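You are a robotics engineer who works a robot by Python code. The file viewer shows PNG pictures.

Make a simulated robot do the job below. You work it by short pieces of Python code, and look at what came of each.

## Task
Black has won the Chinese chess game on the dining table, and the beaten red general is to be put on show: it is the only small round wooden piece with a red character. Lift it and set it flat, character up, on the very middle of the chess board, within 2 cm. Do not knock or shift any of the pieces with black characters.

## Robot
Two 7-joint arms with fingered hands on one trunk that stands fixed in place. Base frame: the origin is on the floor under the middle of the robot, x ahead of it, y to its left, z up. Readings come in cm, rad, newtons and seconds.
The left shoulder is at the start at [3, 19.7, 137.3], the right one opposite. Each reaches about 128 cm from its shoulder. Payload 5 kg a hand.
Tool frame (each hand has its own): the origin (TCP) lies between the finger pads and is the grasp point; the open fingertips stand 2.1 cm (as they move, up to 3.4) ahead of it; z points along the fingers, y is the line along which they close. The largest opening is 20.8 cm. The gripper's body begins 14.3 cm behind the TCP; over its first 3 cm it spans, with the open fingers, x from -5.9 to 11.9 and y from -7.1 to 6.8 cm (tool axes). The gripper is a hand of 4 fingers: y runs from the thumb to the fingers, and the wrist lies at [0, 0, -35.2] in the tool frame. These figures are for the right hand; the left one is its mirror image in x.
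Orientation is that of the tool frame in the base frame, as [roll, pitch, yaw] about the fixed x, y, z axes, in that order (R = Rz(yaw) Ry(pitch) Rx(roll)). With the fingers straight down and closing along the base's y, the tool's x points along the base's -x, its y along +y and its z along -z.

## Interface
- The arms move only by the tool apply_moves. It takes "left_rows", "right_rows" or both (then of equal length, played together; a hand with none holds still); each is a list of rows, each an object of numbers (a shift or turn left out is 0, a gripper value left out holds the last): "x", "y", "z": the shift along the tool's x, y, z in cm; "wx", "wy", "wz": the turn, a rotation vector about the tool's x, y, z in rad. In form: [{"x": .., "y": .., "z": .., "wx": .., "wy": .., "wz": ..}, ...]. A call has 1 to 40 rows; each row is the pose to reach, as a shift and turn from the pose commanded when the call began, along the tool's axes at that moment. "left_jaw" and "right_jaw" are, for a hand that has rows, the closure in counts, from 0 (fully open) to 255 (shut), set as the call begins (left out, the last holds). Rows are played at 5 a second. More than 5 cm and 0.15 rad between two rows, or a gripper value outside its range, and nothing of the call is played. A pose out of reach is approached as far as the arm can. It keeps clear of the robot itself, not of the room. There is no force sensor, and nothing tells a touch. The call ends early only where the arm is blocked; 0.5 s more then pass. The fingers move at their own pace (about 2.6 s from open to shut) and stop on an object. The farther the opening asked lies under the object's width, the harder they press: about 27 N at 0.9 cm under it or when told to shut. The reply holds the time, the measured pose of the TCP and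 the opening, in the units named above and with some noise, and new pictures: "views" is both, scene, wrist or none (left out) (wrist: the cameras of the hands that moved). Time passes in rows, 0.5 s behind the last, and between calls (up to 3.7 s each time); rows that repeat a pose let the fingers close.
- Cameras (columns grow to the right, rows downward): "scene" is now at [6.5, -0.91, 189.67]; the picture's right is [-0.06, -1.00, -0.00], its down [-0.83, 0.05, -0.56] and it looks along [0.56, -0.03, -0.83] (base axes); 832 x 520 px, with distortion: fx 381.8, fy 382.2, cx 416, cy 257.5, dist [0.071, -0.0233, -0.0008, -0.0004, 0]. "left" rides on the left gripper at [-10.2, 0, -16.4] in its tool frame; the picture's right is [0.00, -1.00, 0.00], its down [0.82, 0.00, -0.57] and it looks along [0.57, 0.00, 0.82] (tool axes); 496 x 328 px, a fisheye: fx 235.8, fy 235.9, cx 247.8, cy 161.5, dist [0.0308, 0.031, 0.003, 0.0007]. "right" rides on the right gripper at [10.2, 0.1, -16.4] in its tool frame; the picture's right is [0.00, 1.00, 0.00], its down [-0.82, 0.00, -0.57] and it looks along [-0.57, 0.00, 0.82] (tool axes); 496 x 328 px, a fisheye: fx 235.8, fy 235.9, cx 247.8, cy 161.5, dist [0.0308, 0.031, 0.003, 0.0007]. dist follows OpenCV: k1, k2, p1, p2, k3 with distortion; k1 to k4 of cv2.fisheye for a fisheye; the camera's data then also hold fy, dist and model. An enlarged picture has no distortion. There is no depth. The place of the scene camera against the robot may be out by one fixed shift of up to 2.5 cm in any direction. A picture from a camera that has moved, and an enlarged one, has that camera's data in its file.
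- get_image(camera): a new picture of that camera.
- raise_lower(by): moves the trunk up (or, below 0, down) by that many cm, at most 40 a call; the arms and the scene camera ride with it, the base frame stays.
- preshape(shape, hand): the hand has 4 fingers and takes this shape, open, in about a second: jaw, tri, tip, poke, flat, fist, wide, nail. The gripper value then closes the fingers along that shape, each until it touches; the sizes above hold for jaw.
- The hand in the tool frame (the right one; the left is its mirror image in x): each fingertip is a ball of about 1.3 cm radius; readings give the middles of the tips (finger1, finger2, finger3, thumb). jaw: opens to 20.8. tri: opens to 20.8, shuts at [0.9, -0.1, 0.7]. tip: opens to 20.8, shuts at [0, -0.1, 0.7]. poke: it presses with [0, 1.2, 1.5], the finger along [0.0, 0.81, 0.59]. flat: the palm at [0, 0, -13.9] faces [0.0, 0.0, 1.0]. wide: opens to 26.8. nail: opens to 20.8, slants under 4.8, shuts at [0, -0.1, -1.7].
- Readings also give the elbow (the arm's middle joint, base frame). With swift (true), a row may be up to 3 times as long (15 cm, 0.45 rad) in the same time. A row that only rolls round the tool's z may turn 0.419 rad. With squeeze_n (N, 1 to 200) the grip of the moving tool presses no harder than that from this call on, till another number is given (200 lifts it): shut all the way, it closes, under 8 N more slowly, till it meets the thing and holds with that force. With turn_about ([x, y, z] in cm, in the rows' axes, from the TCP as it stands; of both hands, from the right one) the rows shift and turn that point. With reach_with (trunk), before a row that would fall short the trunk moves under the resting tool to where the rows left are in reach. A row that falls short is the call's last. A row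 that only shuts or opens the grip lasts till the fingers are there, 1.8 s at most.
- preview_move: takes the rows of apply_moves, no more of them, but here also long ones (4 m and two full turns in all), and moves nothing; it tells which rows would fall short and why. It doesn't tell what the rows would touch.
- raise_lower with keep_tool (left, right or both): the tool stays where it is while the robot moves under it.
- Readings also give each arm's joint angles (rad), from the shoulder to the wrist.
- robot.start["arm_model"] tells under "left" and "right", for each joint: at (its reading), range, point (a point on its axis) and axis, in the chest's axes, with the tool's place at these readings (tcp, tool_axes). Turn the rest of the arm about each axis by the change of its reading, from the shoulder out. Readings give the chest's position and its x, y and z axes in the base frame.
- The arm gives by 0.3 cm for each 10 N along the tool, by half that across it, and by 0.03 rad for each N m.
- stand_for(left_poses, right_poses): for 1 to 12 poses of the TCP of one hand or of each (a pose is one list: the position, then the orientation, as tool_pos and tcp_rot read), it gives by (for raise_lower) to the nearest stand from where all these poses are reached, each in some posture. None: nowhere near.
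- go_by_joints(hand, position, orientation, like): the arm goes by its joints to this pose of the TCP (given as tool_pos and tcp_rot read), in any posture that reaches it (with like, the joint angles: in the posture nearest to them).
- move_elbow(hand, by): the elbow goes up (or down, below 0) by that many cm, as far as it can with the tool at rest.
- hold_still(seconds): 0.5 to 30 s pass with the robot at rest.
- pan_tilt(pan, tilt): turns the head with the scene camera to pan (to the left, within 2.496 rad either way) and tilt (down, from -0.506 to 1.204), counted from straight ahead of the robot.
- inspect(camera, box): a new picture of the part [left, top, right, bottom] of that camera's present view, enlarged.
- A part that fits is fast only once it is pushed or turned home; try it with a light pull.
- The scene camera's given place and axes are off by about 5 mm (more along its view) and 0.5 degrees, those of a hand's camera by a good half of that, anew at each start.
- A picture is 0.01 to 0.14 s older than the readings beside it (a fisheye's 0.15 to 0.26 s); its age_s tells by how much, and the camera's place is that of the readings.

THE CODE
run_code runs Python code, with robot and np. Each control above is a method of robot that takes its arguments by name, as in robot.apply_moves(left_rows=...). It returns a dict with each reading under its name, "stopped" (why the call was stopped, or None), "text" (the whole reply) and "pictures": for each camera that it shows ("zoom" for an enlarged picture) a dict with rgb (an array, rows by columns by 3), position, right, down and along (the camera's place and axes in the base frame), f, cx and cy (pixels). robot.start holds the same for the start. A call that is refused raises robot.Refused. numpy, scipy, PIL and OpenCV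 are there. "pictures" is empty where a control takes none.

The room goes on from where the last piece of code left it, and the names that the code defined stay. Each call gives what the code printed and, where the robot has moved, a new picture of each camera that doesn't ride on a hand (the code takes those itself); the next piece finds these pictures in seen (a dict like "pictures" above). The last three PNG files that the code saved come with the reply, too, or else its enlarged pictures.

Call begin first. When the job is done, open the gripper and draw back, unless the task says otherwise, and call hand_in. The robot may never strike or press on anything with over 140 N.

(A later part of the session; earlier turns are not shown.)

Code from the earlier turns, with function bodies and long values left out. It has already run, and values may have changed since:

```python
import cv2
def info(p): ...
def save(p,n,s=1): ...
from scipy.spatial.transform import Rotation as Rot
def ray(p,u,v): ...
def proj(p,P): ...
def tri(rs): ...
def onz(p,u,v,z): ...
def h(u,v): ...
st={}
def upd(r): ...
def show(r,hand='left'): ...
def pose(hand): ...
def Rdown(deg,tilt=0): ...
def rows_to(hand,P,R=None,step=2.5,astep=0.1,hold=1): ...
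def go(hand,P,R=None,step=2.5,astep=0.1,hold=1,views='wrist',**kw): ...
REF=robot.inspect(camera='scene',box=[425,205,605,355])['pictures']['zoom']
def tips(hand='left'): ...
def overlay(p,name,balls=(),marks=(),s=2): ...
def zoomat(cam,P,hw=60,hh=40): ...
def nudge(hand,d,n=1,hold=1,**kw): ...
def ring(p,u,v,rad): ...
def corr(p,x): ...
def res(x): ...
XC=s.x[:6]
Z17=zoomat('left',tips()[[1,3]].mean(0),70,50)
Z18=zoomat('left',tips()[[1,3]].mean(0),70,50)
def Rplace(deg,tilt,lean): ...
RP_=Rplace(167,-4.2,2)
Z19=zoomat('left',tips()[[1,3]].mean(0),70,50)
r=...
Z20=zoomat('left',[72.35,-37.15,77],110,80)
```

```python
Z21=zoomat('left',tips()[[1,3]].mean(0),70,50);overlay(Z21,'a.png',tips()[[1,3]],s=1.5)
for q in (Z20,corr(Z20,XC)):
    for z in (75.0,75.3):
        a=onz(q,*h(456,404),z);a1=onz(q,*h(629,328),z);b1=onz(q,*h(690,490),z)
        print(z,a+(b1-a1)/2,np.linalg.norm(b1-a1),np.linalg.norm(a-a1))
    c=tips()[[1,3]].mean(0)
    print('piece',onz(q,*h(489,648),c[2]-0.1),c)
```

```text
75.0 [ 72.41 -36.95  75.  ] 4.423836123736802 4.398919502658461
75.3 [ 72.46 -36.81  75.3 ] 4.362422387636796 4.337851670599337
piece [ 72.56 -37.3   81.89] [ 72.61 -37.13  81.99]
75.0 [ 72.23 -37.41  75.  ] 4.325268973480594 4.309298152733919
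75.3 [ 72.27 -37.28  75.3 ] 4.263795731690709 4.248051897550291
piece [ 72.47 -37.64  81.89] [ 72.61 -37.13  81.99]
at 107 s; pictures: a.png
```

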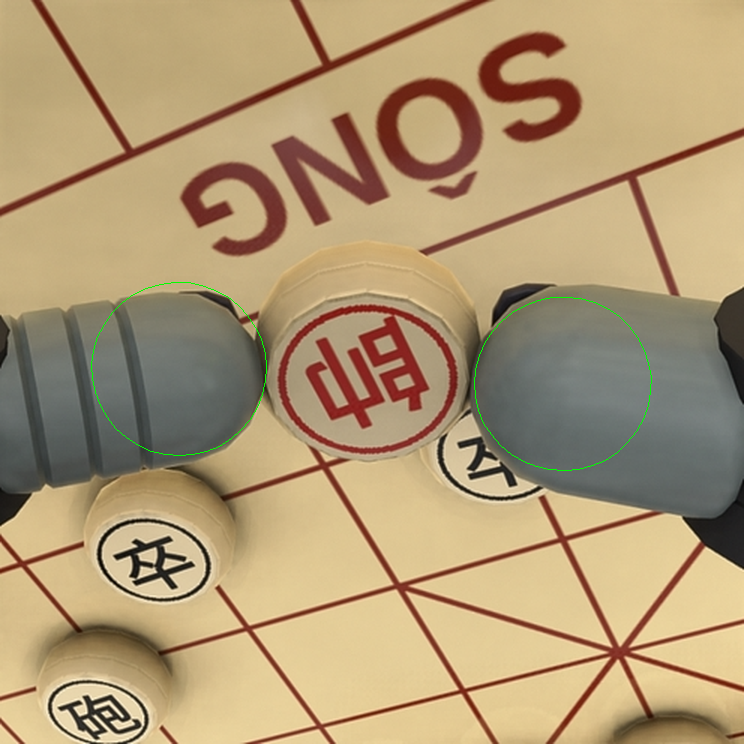

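```python
nudge('left',[-0.2,0.35,-3.9],n=8,hold=3);print(tips())
Z22=zoomat('left',[72.35,-37.15,76.5],110,80);overlay(Z22,'a.png',tips()[[1,3]],[[72.35,-37.15,75.2]])
L22=robot.get_image(camera='left')['pictures']['left'];save(L22,'b.png',2)
```

```text
None [71.82, -36.79, 76.52] [3.067, -0.036, -1.797] 2.96 [-0.08, 2.55, -1.51] [0.03, -3.17, -1.69]
[[ 58.21 -29.78  78.28]
 [ 69.48 -36.11  78.21]
 [ 56.57 -37.    78.59]
 [ 75.03 -37.51  77.97]]
at 110 s; pictures: scene, a.png, b.png
```

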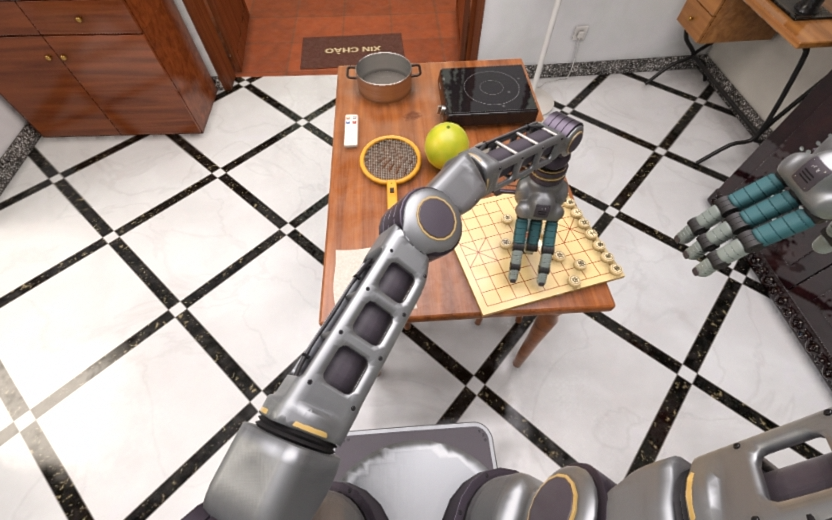

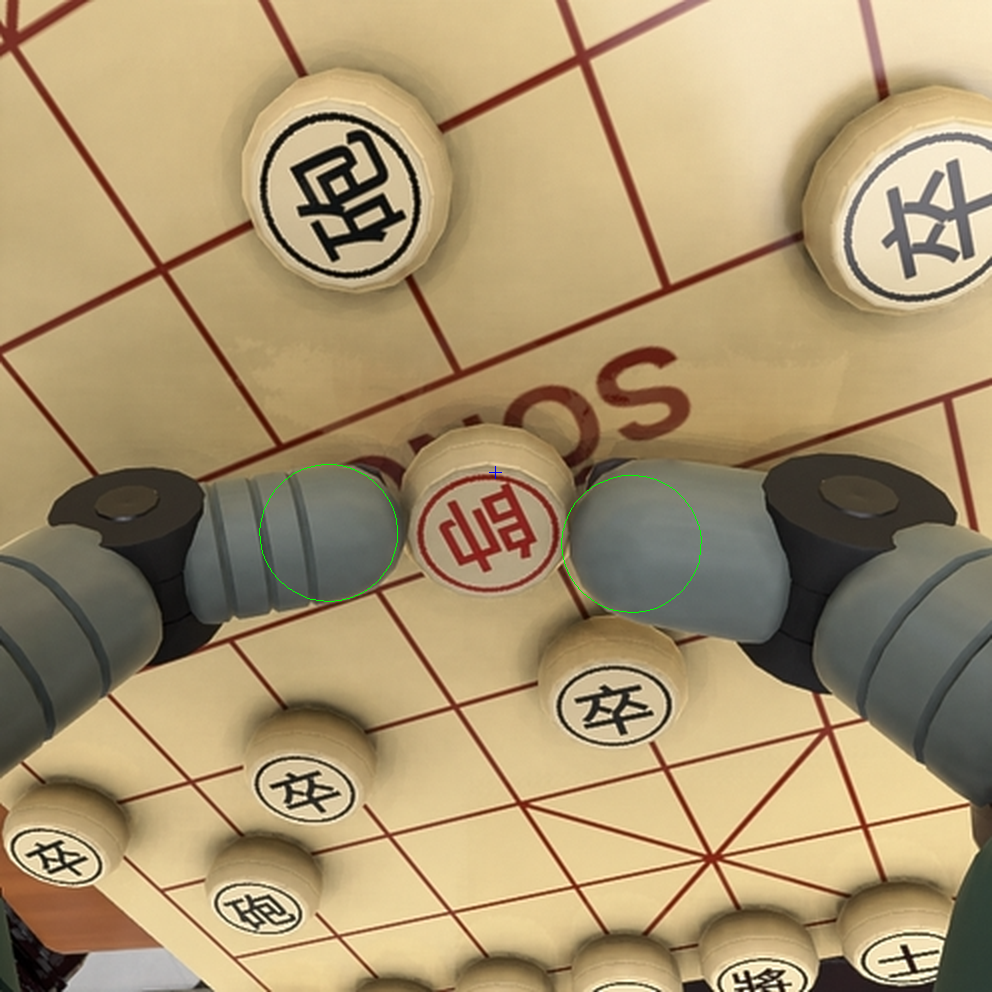

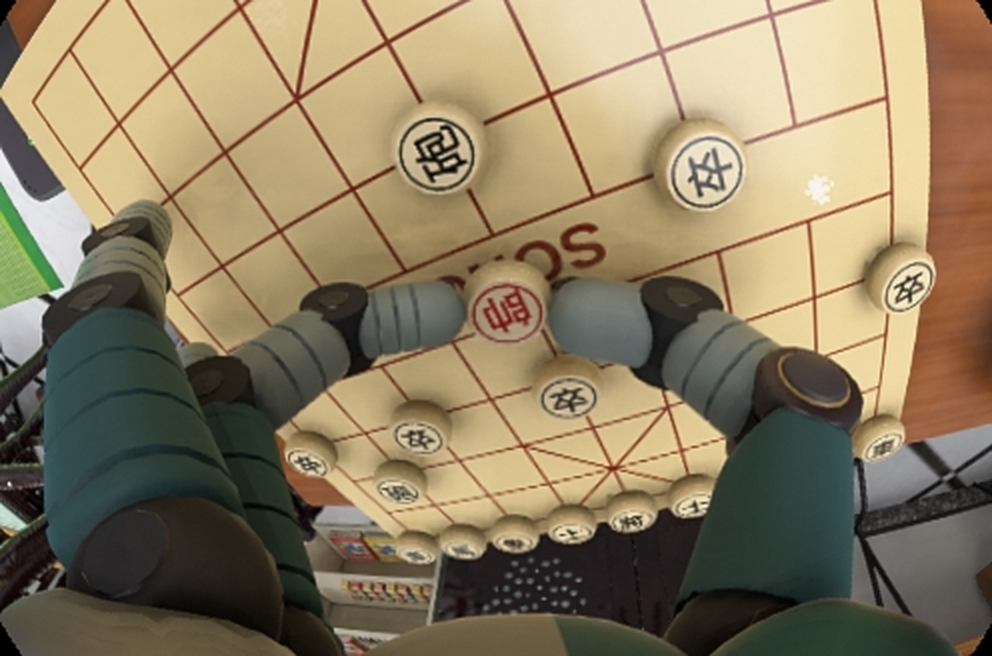

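```python
q=Z22;z=75.2
a=onz(q,*h(459,372),z);a1=onz(q,*h(281,446),z);b1=onz(q,*h(379,593),z)
tg=a+(b1-a1)/2;c=tips()[[1,3]].mean(0);pc=onz(q,*h(488,533),c[2]-0.15)
print(tg,pc,np.linalg.norm(b1-a1))
d=np.clip((tg-pc)[:2],-0.4,0.4);print(d)
nudge('left',[d[0],d[1],-0.7],n=3,hold=2)
zs=[st['left_tool_pos'][2]]
for i in range(3):
    nudge('left',[0,0,-0.2],hold=2);zs.append(st['left_tool_pos'][2]);print(st['left_fingertips'])
print(zs,tips())
Z23=zoomat('left',tips()[[1,3]].mean(0),70,50);overlay(Z23,'a.png',tips()[[1,3]],s=2)
```

```text
[ 72.6  -36.85  75.2 ] [ 72.41 -36.81  77.94] 4.426442889243568
[ 0.19 -0.04]
None [72.04, -36.83, 75.9] [3.064, -0.035, -1.797] 2.96 [-0.08, 2.55, -1.51] [0.03, -3.17, -1.69]
None [72.02, -36.91, 75.67] [3.064, -0.035, -1.797] 2.96 [-0.08, 2.55, -1.51] [0.03, -3.17, -1.69]
[[-3.71, 14.93, -0.78], [-0.08, 2.55, -1.51], [3.7, 14.92, -0.83], [0.03, -3.17, -1.69]]
None [71.98, -36.84, 75.49] [3.064, -0.035, -1.797] 2.96 [-0.08, 2.55, -1.51] [0.03, -3.17, -1.69]
[[-3.71, 14.93, -0.78], [-0.08, 2.55, -1.51], [3.7, 14.92, -0.83], [0.03, -3.17, -1.69]]
None [72.1, -36.85, 75.27] [3.069, -0.035, -1.798] 2.99 [-0.08, 2.55, -1.51] [-0.06, -3.24, -1.9]
[[-3.71, 14.93, -0.78], [-0.08, 2.55, -1.51], [3.7, 14.92, -0.83], [-0.06, -3.24, -1.9]]
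[75.9, 75.67, 75.49, 75.27] [[ 58.5  -29.83  77.  ]
 [ 69.76 -36.17  76.96]
 [ 56.84 -37.05  77.31]
 [ 75.41 -37.49  76.93]]
at 113 s; pictures: scene, a.png
```

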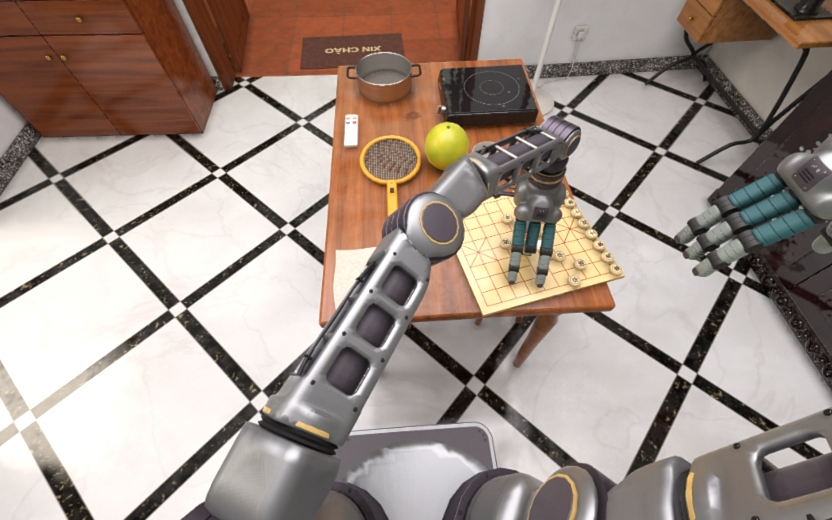

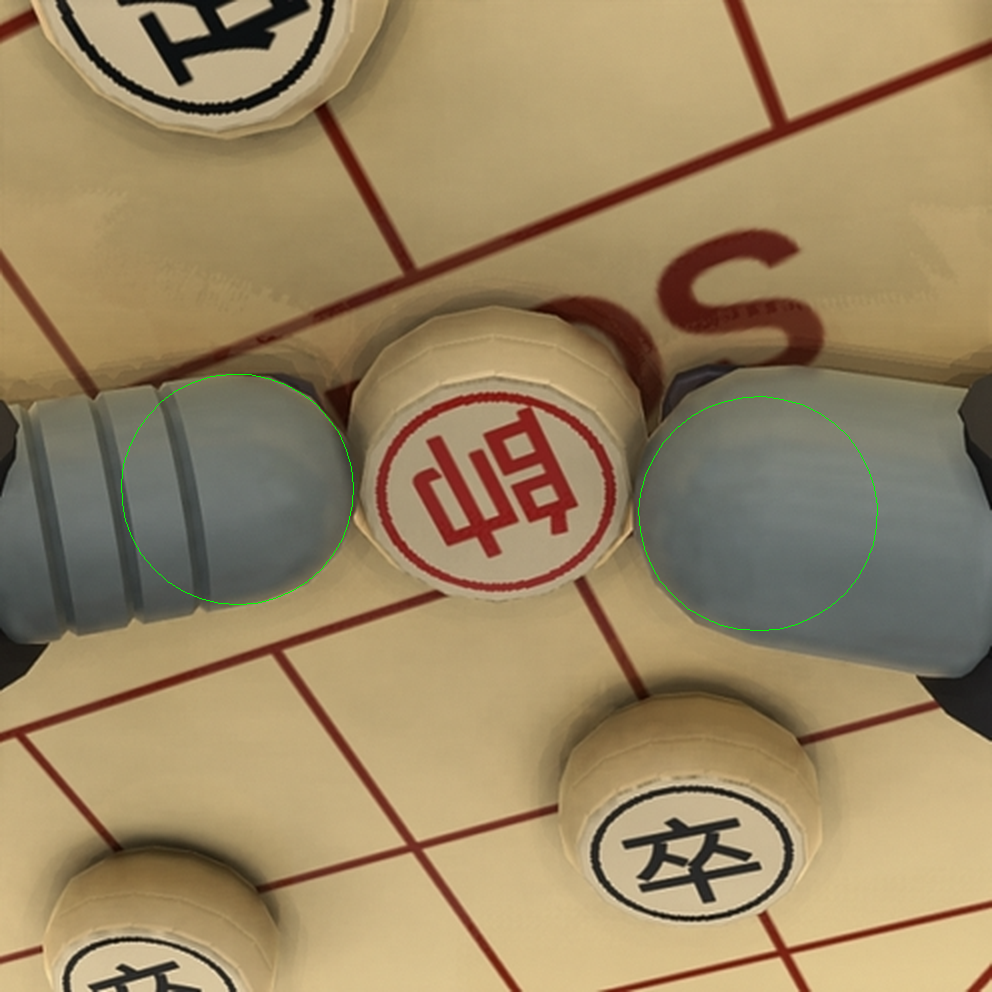

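```python
for i in range(2):
    nudge('left',[0,0,-0.15],hold=2);zs.append(st['left_tool_pos'][2]);print(st['left_fingertips'])
    if zs[-2]-zs[-1]<0.08: break
print(zs,tips())
Z24=zoomat('left',tips()[[1,3]].mean(0),70,50);overlay(Z24,'a.png',tips()[[1,3]],s=2)
```

```text
None [72.01, -36.89, 75.32] [3.07, -0.035, -1.798] 3.0 [-0.08, 2.55, -1.51] [-0.06, -3.24, -1.9]
[[-3.71, 14.93, -0.78], [-0.08, 2.55, -1.51], [3.7, 14.92, -0.83], [-0.06, -3.24, -1.9]]
[75.9, 75.67, 75.49, 75.27, 75.32] [[ 58.41 -29.87  77.04]
 [ 69.67 -36.21  77.  ]
 [ 56.75 -37.09  77.34]
 [ 75.32 -37.53  76.98]]
at 113 s; pictures: scene, a.png
```

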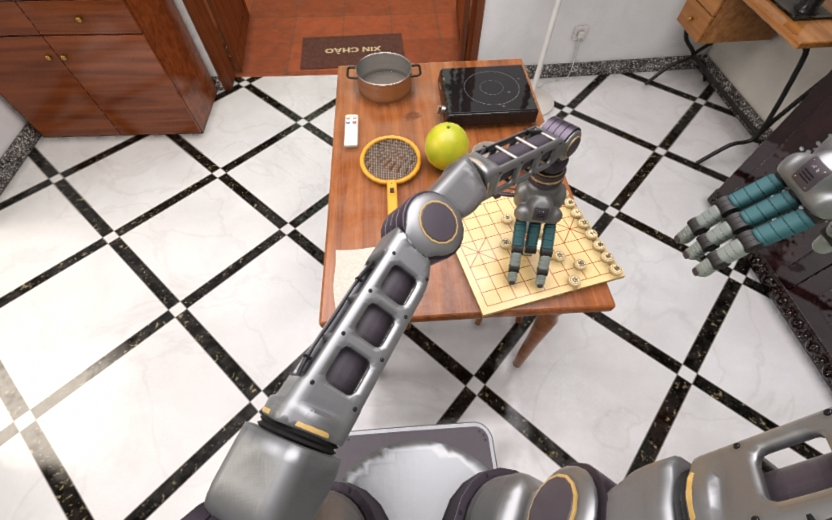

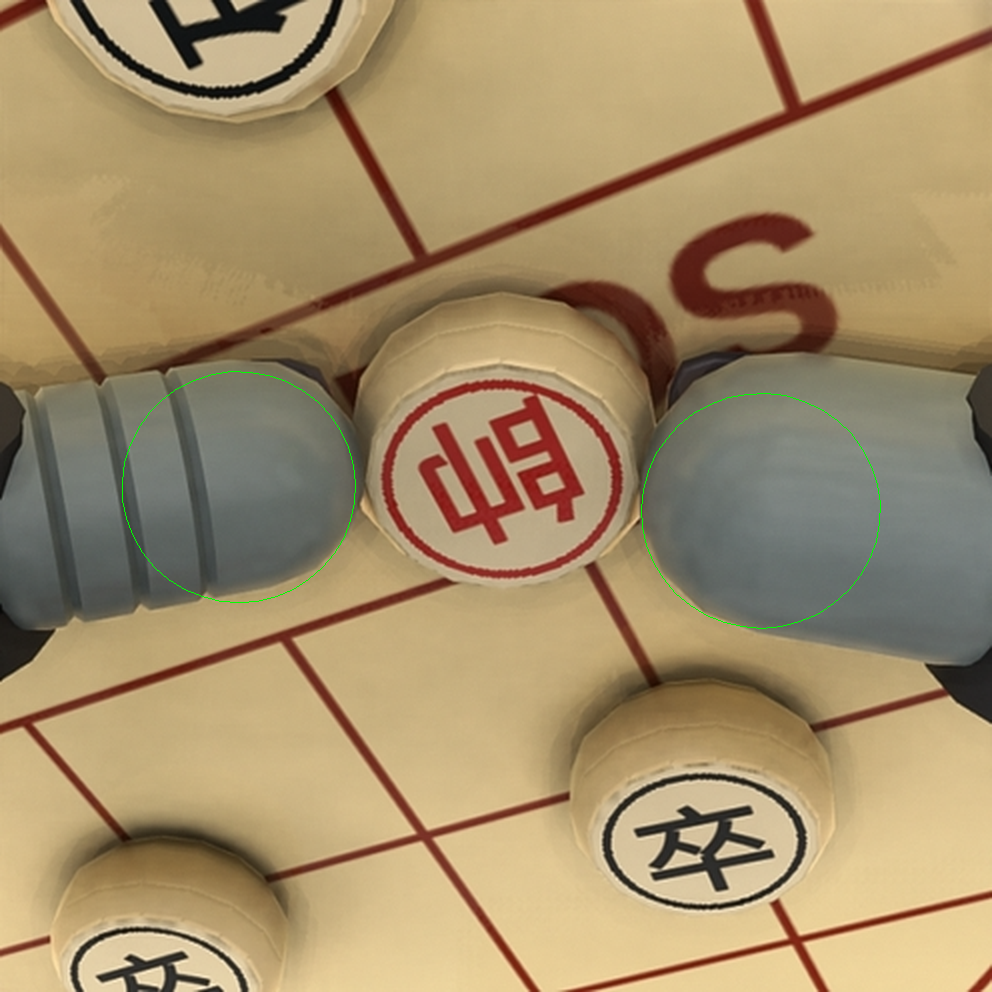

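```python
nudge('left',[0,0,0.17],hold=2)
nudge('left',[0,0,0],n=1,hold=7,left_jaw=198);print(st['left_fingertips'])
Z25=zoomat('left',tips()[[1,3]].mean(0),90,60);overlay(Z25,'a.png',tips()[[1,3]],s=2)
```

```text
None [72.0, -36.91, 75.36] [3.067, -0.035, -1.796] 2.96 [-0.08, 2.55, -1.51] [-0.06, -3.24, -1.9]
None [72.14, -36.93, 75.48] [3.073, -0.035, -1.799] 4.65 [-0.04, 3.6, -1.48] [-0.05, -4.07, -1.7]
[[-3.64, 16.43, -1.95], [-0.04, 3.6, -1.48], [3.7, 16.35, -2.0], [-0.05, -4.07, -1.7]]
at 117 s; pictures: scene, a.png
```

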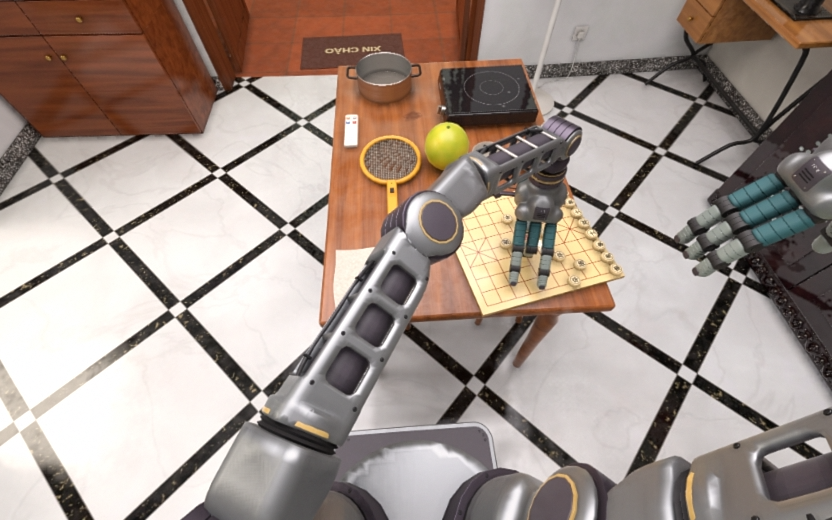

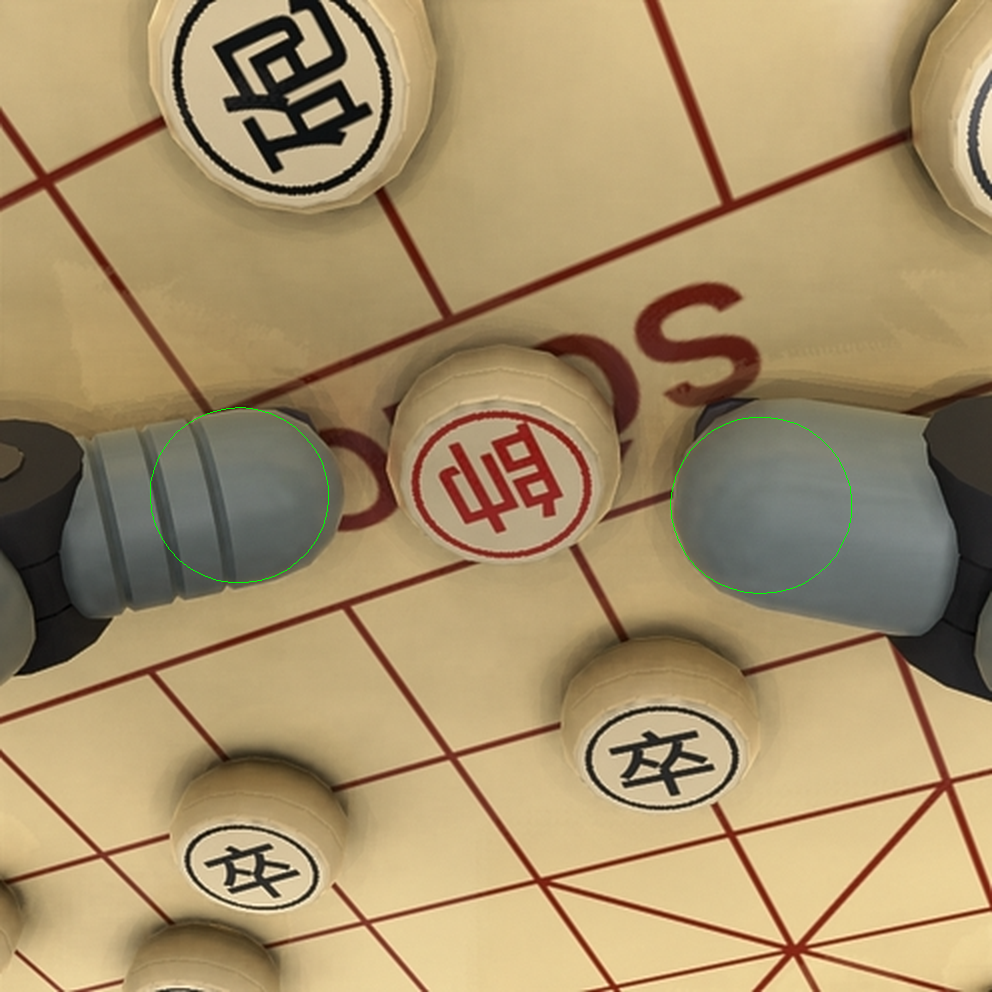

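```python
nudge('left',[0,0,6.4],n=8,hold=2)
Z26=zoomat('left',[72.5,-36.9,76],110,80);save(Z26,'a.png',1.5)
r=go('left',[63,-25,92],Rdown(175),step=2,views='none')
r=go('left',[58,8,102],Rdown(180),step=3,views='none',left_jaw=0,hold=3)
r=upd(robot.raise_lower(by=21.5));print(r['chest position'],r['left_tool_pos'],r['right_tool_pos'],r['left_grip_width'])
FIN=robot.inspect(camera='scene',box=[425,205,605,355])['pictures']['zoom'];save(FIN,'b.png',1.5);info(FIN);info(REF)
```

```text
None [72.17, -36.75, 81.82] [3.063, -0.034, -1.8] 4.65 [-0.04, 3.6, -1.48] [0.04, -3.93, -1.81]
stopped None t 122.2
  tool_pos [62.89, -25.09, 91.9]
  tcp_rot [-3.14, -0.001, -1.657]
  grip_width 4.65
  fingertips [[-3.64, 16.43, -1.95], [-0.04, 3.6, -1.48], [3.7, 16.35, -2.0], [0.04, -3.93, -1.81]]
  joint angles [-0.218, 1.091, 0.733, 1.433, -0.967, 1.264, -1.983]
  elbow [45.44, 14.54, 138.15]
stopped None t 125.4
  tool_pos [57.93, 7.89, 101.87]
  tcp_rot [3.141, 0.001, -1.573]
  grip_width 20.83
  fingertips [[-3.64, 16.43, -1.95], [0.01, 11.76, 0.85], [3.7, 16.35, -2.0], [-0.03, -11.95, 0.58]]
  joint angles [0.375, 0.545, 0.904, 1.922, -0.798, 1.197, -2.227]
  elbow [29.48, 39.62, 150.67]
[0.26, -0.23, 137.01] [58.02, 7.85, 123.24] [44.93, -65.91, 129.64] 20.83
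{'position': array([  6.32,  -0.82, 189.52]), 'right': array([-0.06, -1.  , -0.  ]), 'down': array([-0.83,  0.05, -0.56]), 'along': array([ 0.56, -0.03, -0.83]), 'f': 1325.1, 'cx': 77.3, 'cy': 181.6, 'age_s': 0.053, 'rgb': (518, 832, 3)}
{'position': array([  6.4 ,  -1.04, 189.72]), 'right': array([-0.06, -1.  , -0.  ]), 'down': array([-0.83,  0.05, -0.56]), 'along': array([ 0.56, -0.03, -0.83]), 'f': 1325.1, 'cx': 77.3, 'cy': 181.6, 'age_s': 0.041, 'rgb': (518, 832, 3)}
at 129 s; pictures: scene, a.png, b.png
```

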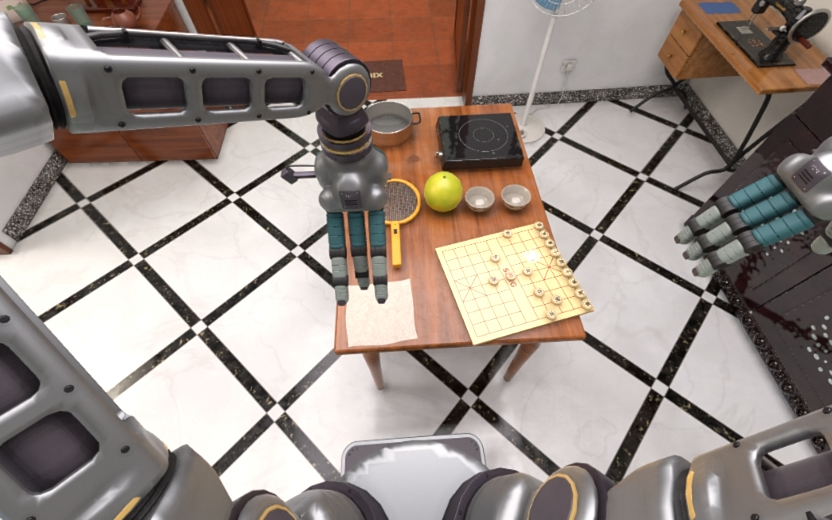

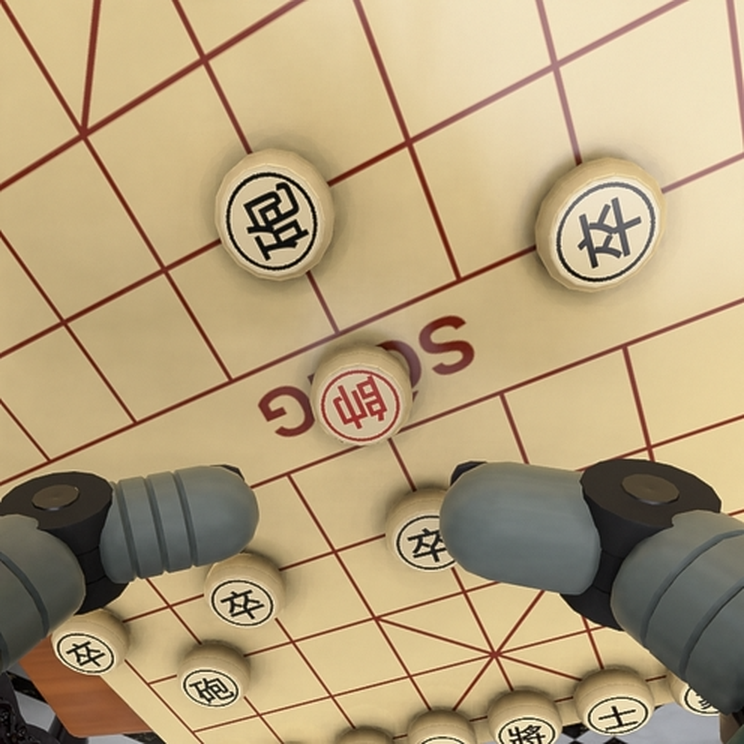

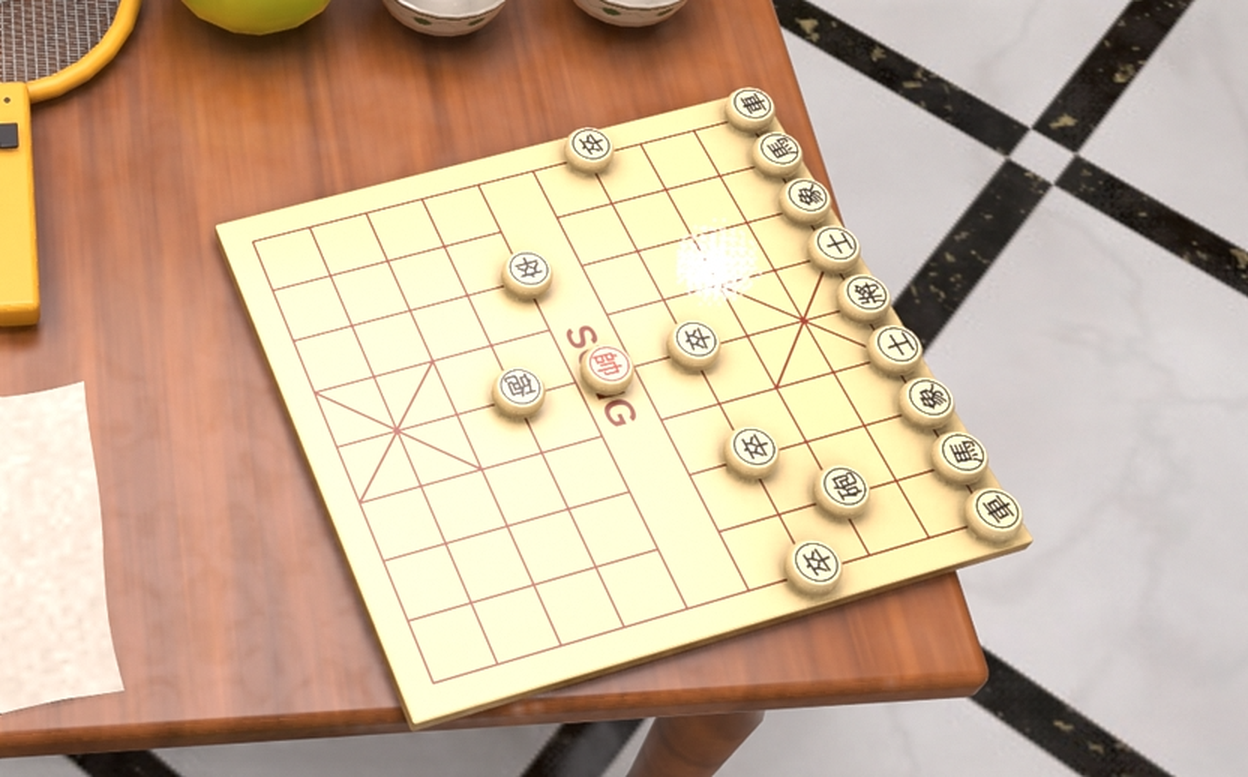

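```python
g=lambda u,v:((u+.5)/1.5-.5,(v+.5)/1.5-.5)
pl=onz(FIN,*g(397,430),75.2);pr=onz(FIN,*g(804,321),75.2);pc=onz(FIN,*g(607,365),76.6)
print('grid middle',(pl+pr)/2,'piece',pc,'off',np.linalg.norm(((pl+pr)/2-pc)[:2]))
A=onz(FIN,*g(216,227),75.2);B=onz(FIN,*g(1032,541),75.2);print('corner middle',(A+B)/2,'off',np.linalg.norm(((A+B)/2-pc)[:2]))
ga=cv2.cvtColor(REF['rgb'],cv2.COLOR_RGB2GRAY);gb=cv2.cvtColor(FIN['rgb'],cv2.COLOR_RGB2GRAY)
P=[(588,148),(526,271),(517,387),(693,342),(750,449),(842,488),(812,565),(749,105),(776,151),(805,198),(833,245),(864,296),(895,346),(927,399),(961,454),(995,511),(396,432),(975,690),(115,688)]
p0=np.array([g(*p) for p in P],np.float32).reshape(-1,1,2)
p1,s_,e=cv2.calcOpticalFlowPyrLK(ga,gb,p0,None,winSize=(25,25),maxLevel=1)
print('px shifts (1 px is about 1 mm); last three: board, table corner, cloth');print((p1-p0).reshape(-1,2))
```

```text
grid middle [ 72.88 -37.73  75.2 ] piece [ 72.78 -37.62  76.6 ] off 0.14844063732184135
corner middle [ 72.78 -37.64  75.2 ] off 0.014258766864344576
px shifts (1 px is about 1 mm); last three: board, table corner, cloth
[[  0.98  -1.07]
 [  1.04  -1.05]
 [  1.07  -1.11]
 [  1.17  -1.02]
 [  1.27  -1.  ]
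 [  1.26  -0.98]
 [  1.26  -1.  ]
 [  1.06  -0.95]
 [  1.08  -0.97]
 [  1.11  -0.97]
 [  1.13  -0.96]
 [  1.17  -0.96]
 [  1.18  -0.96]
 [  1.27  -0.95]
 [  1.21  -0.96]
 [  1.28  -0.94]
 [  1.03  -1.12]
 [  0.52  -0.37]
 [ 23.53 -10.99]]
at 129 s; pictures: none, as the robot has not moved
```

Request:
hand_in()

```text
Handed in.
```

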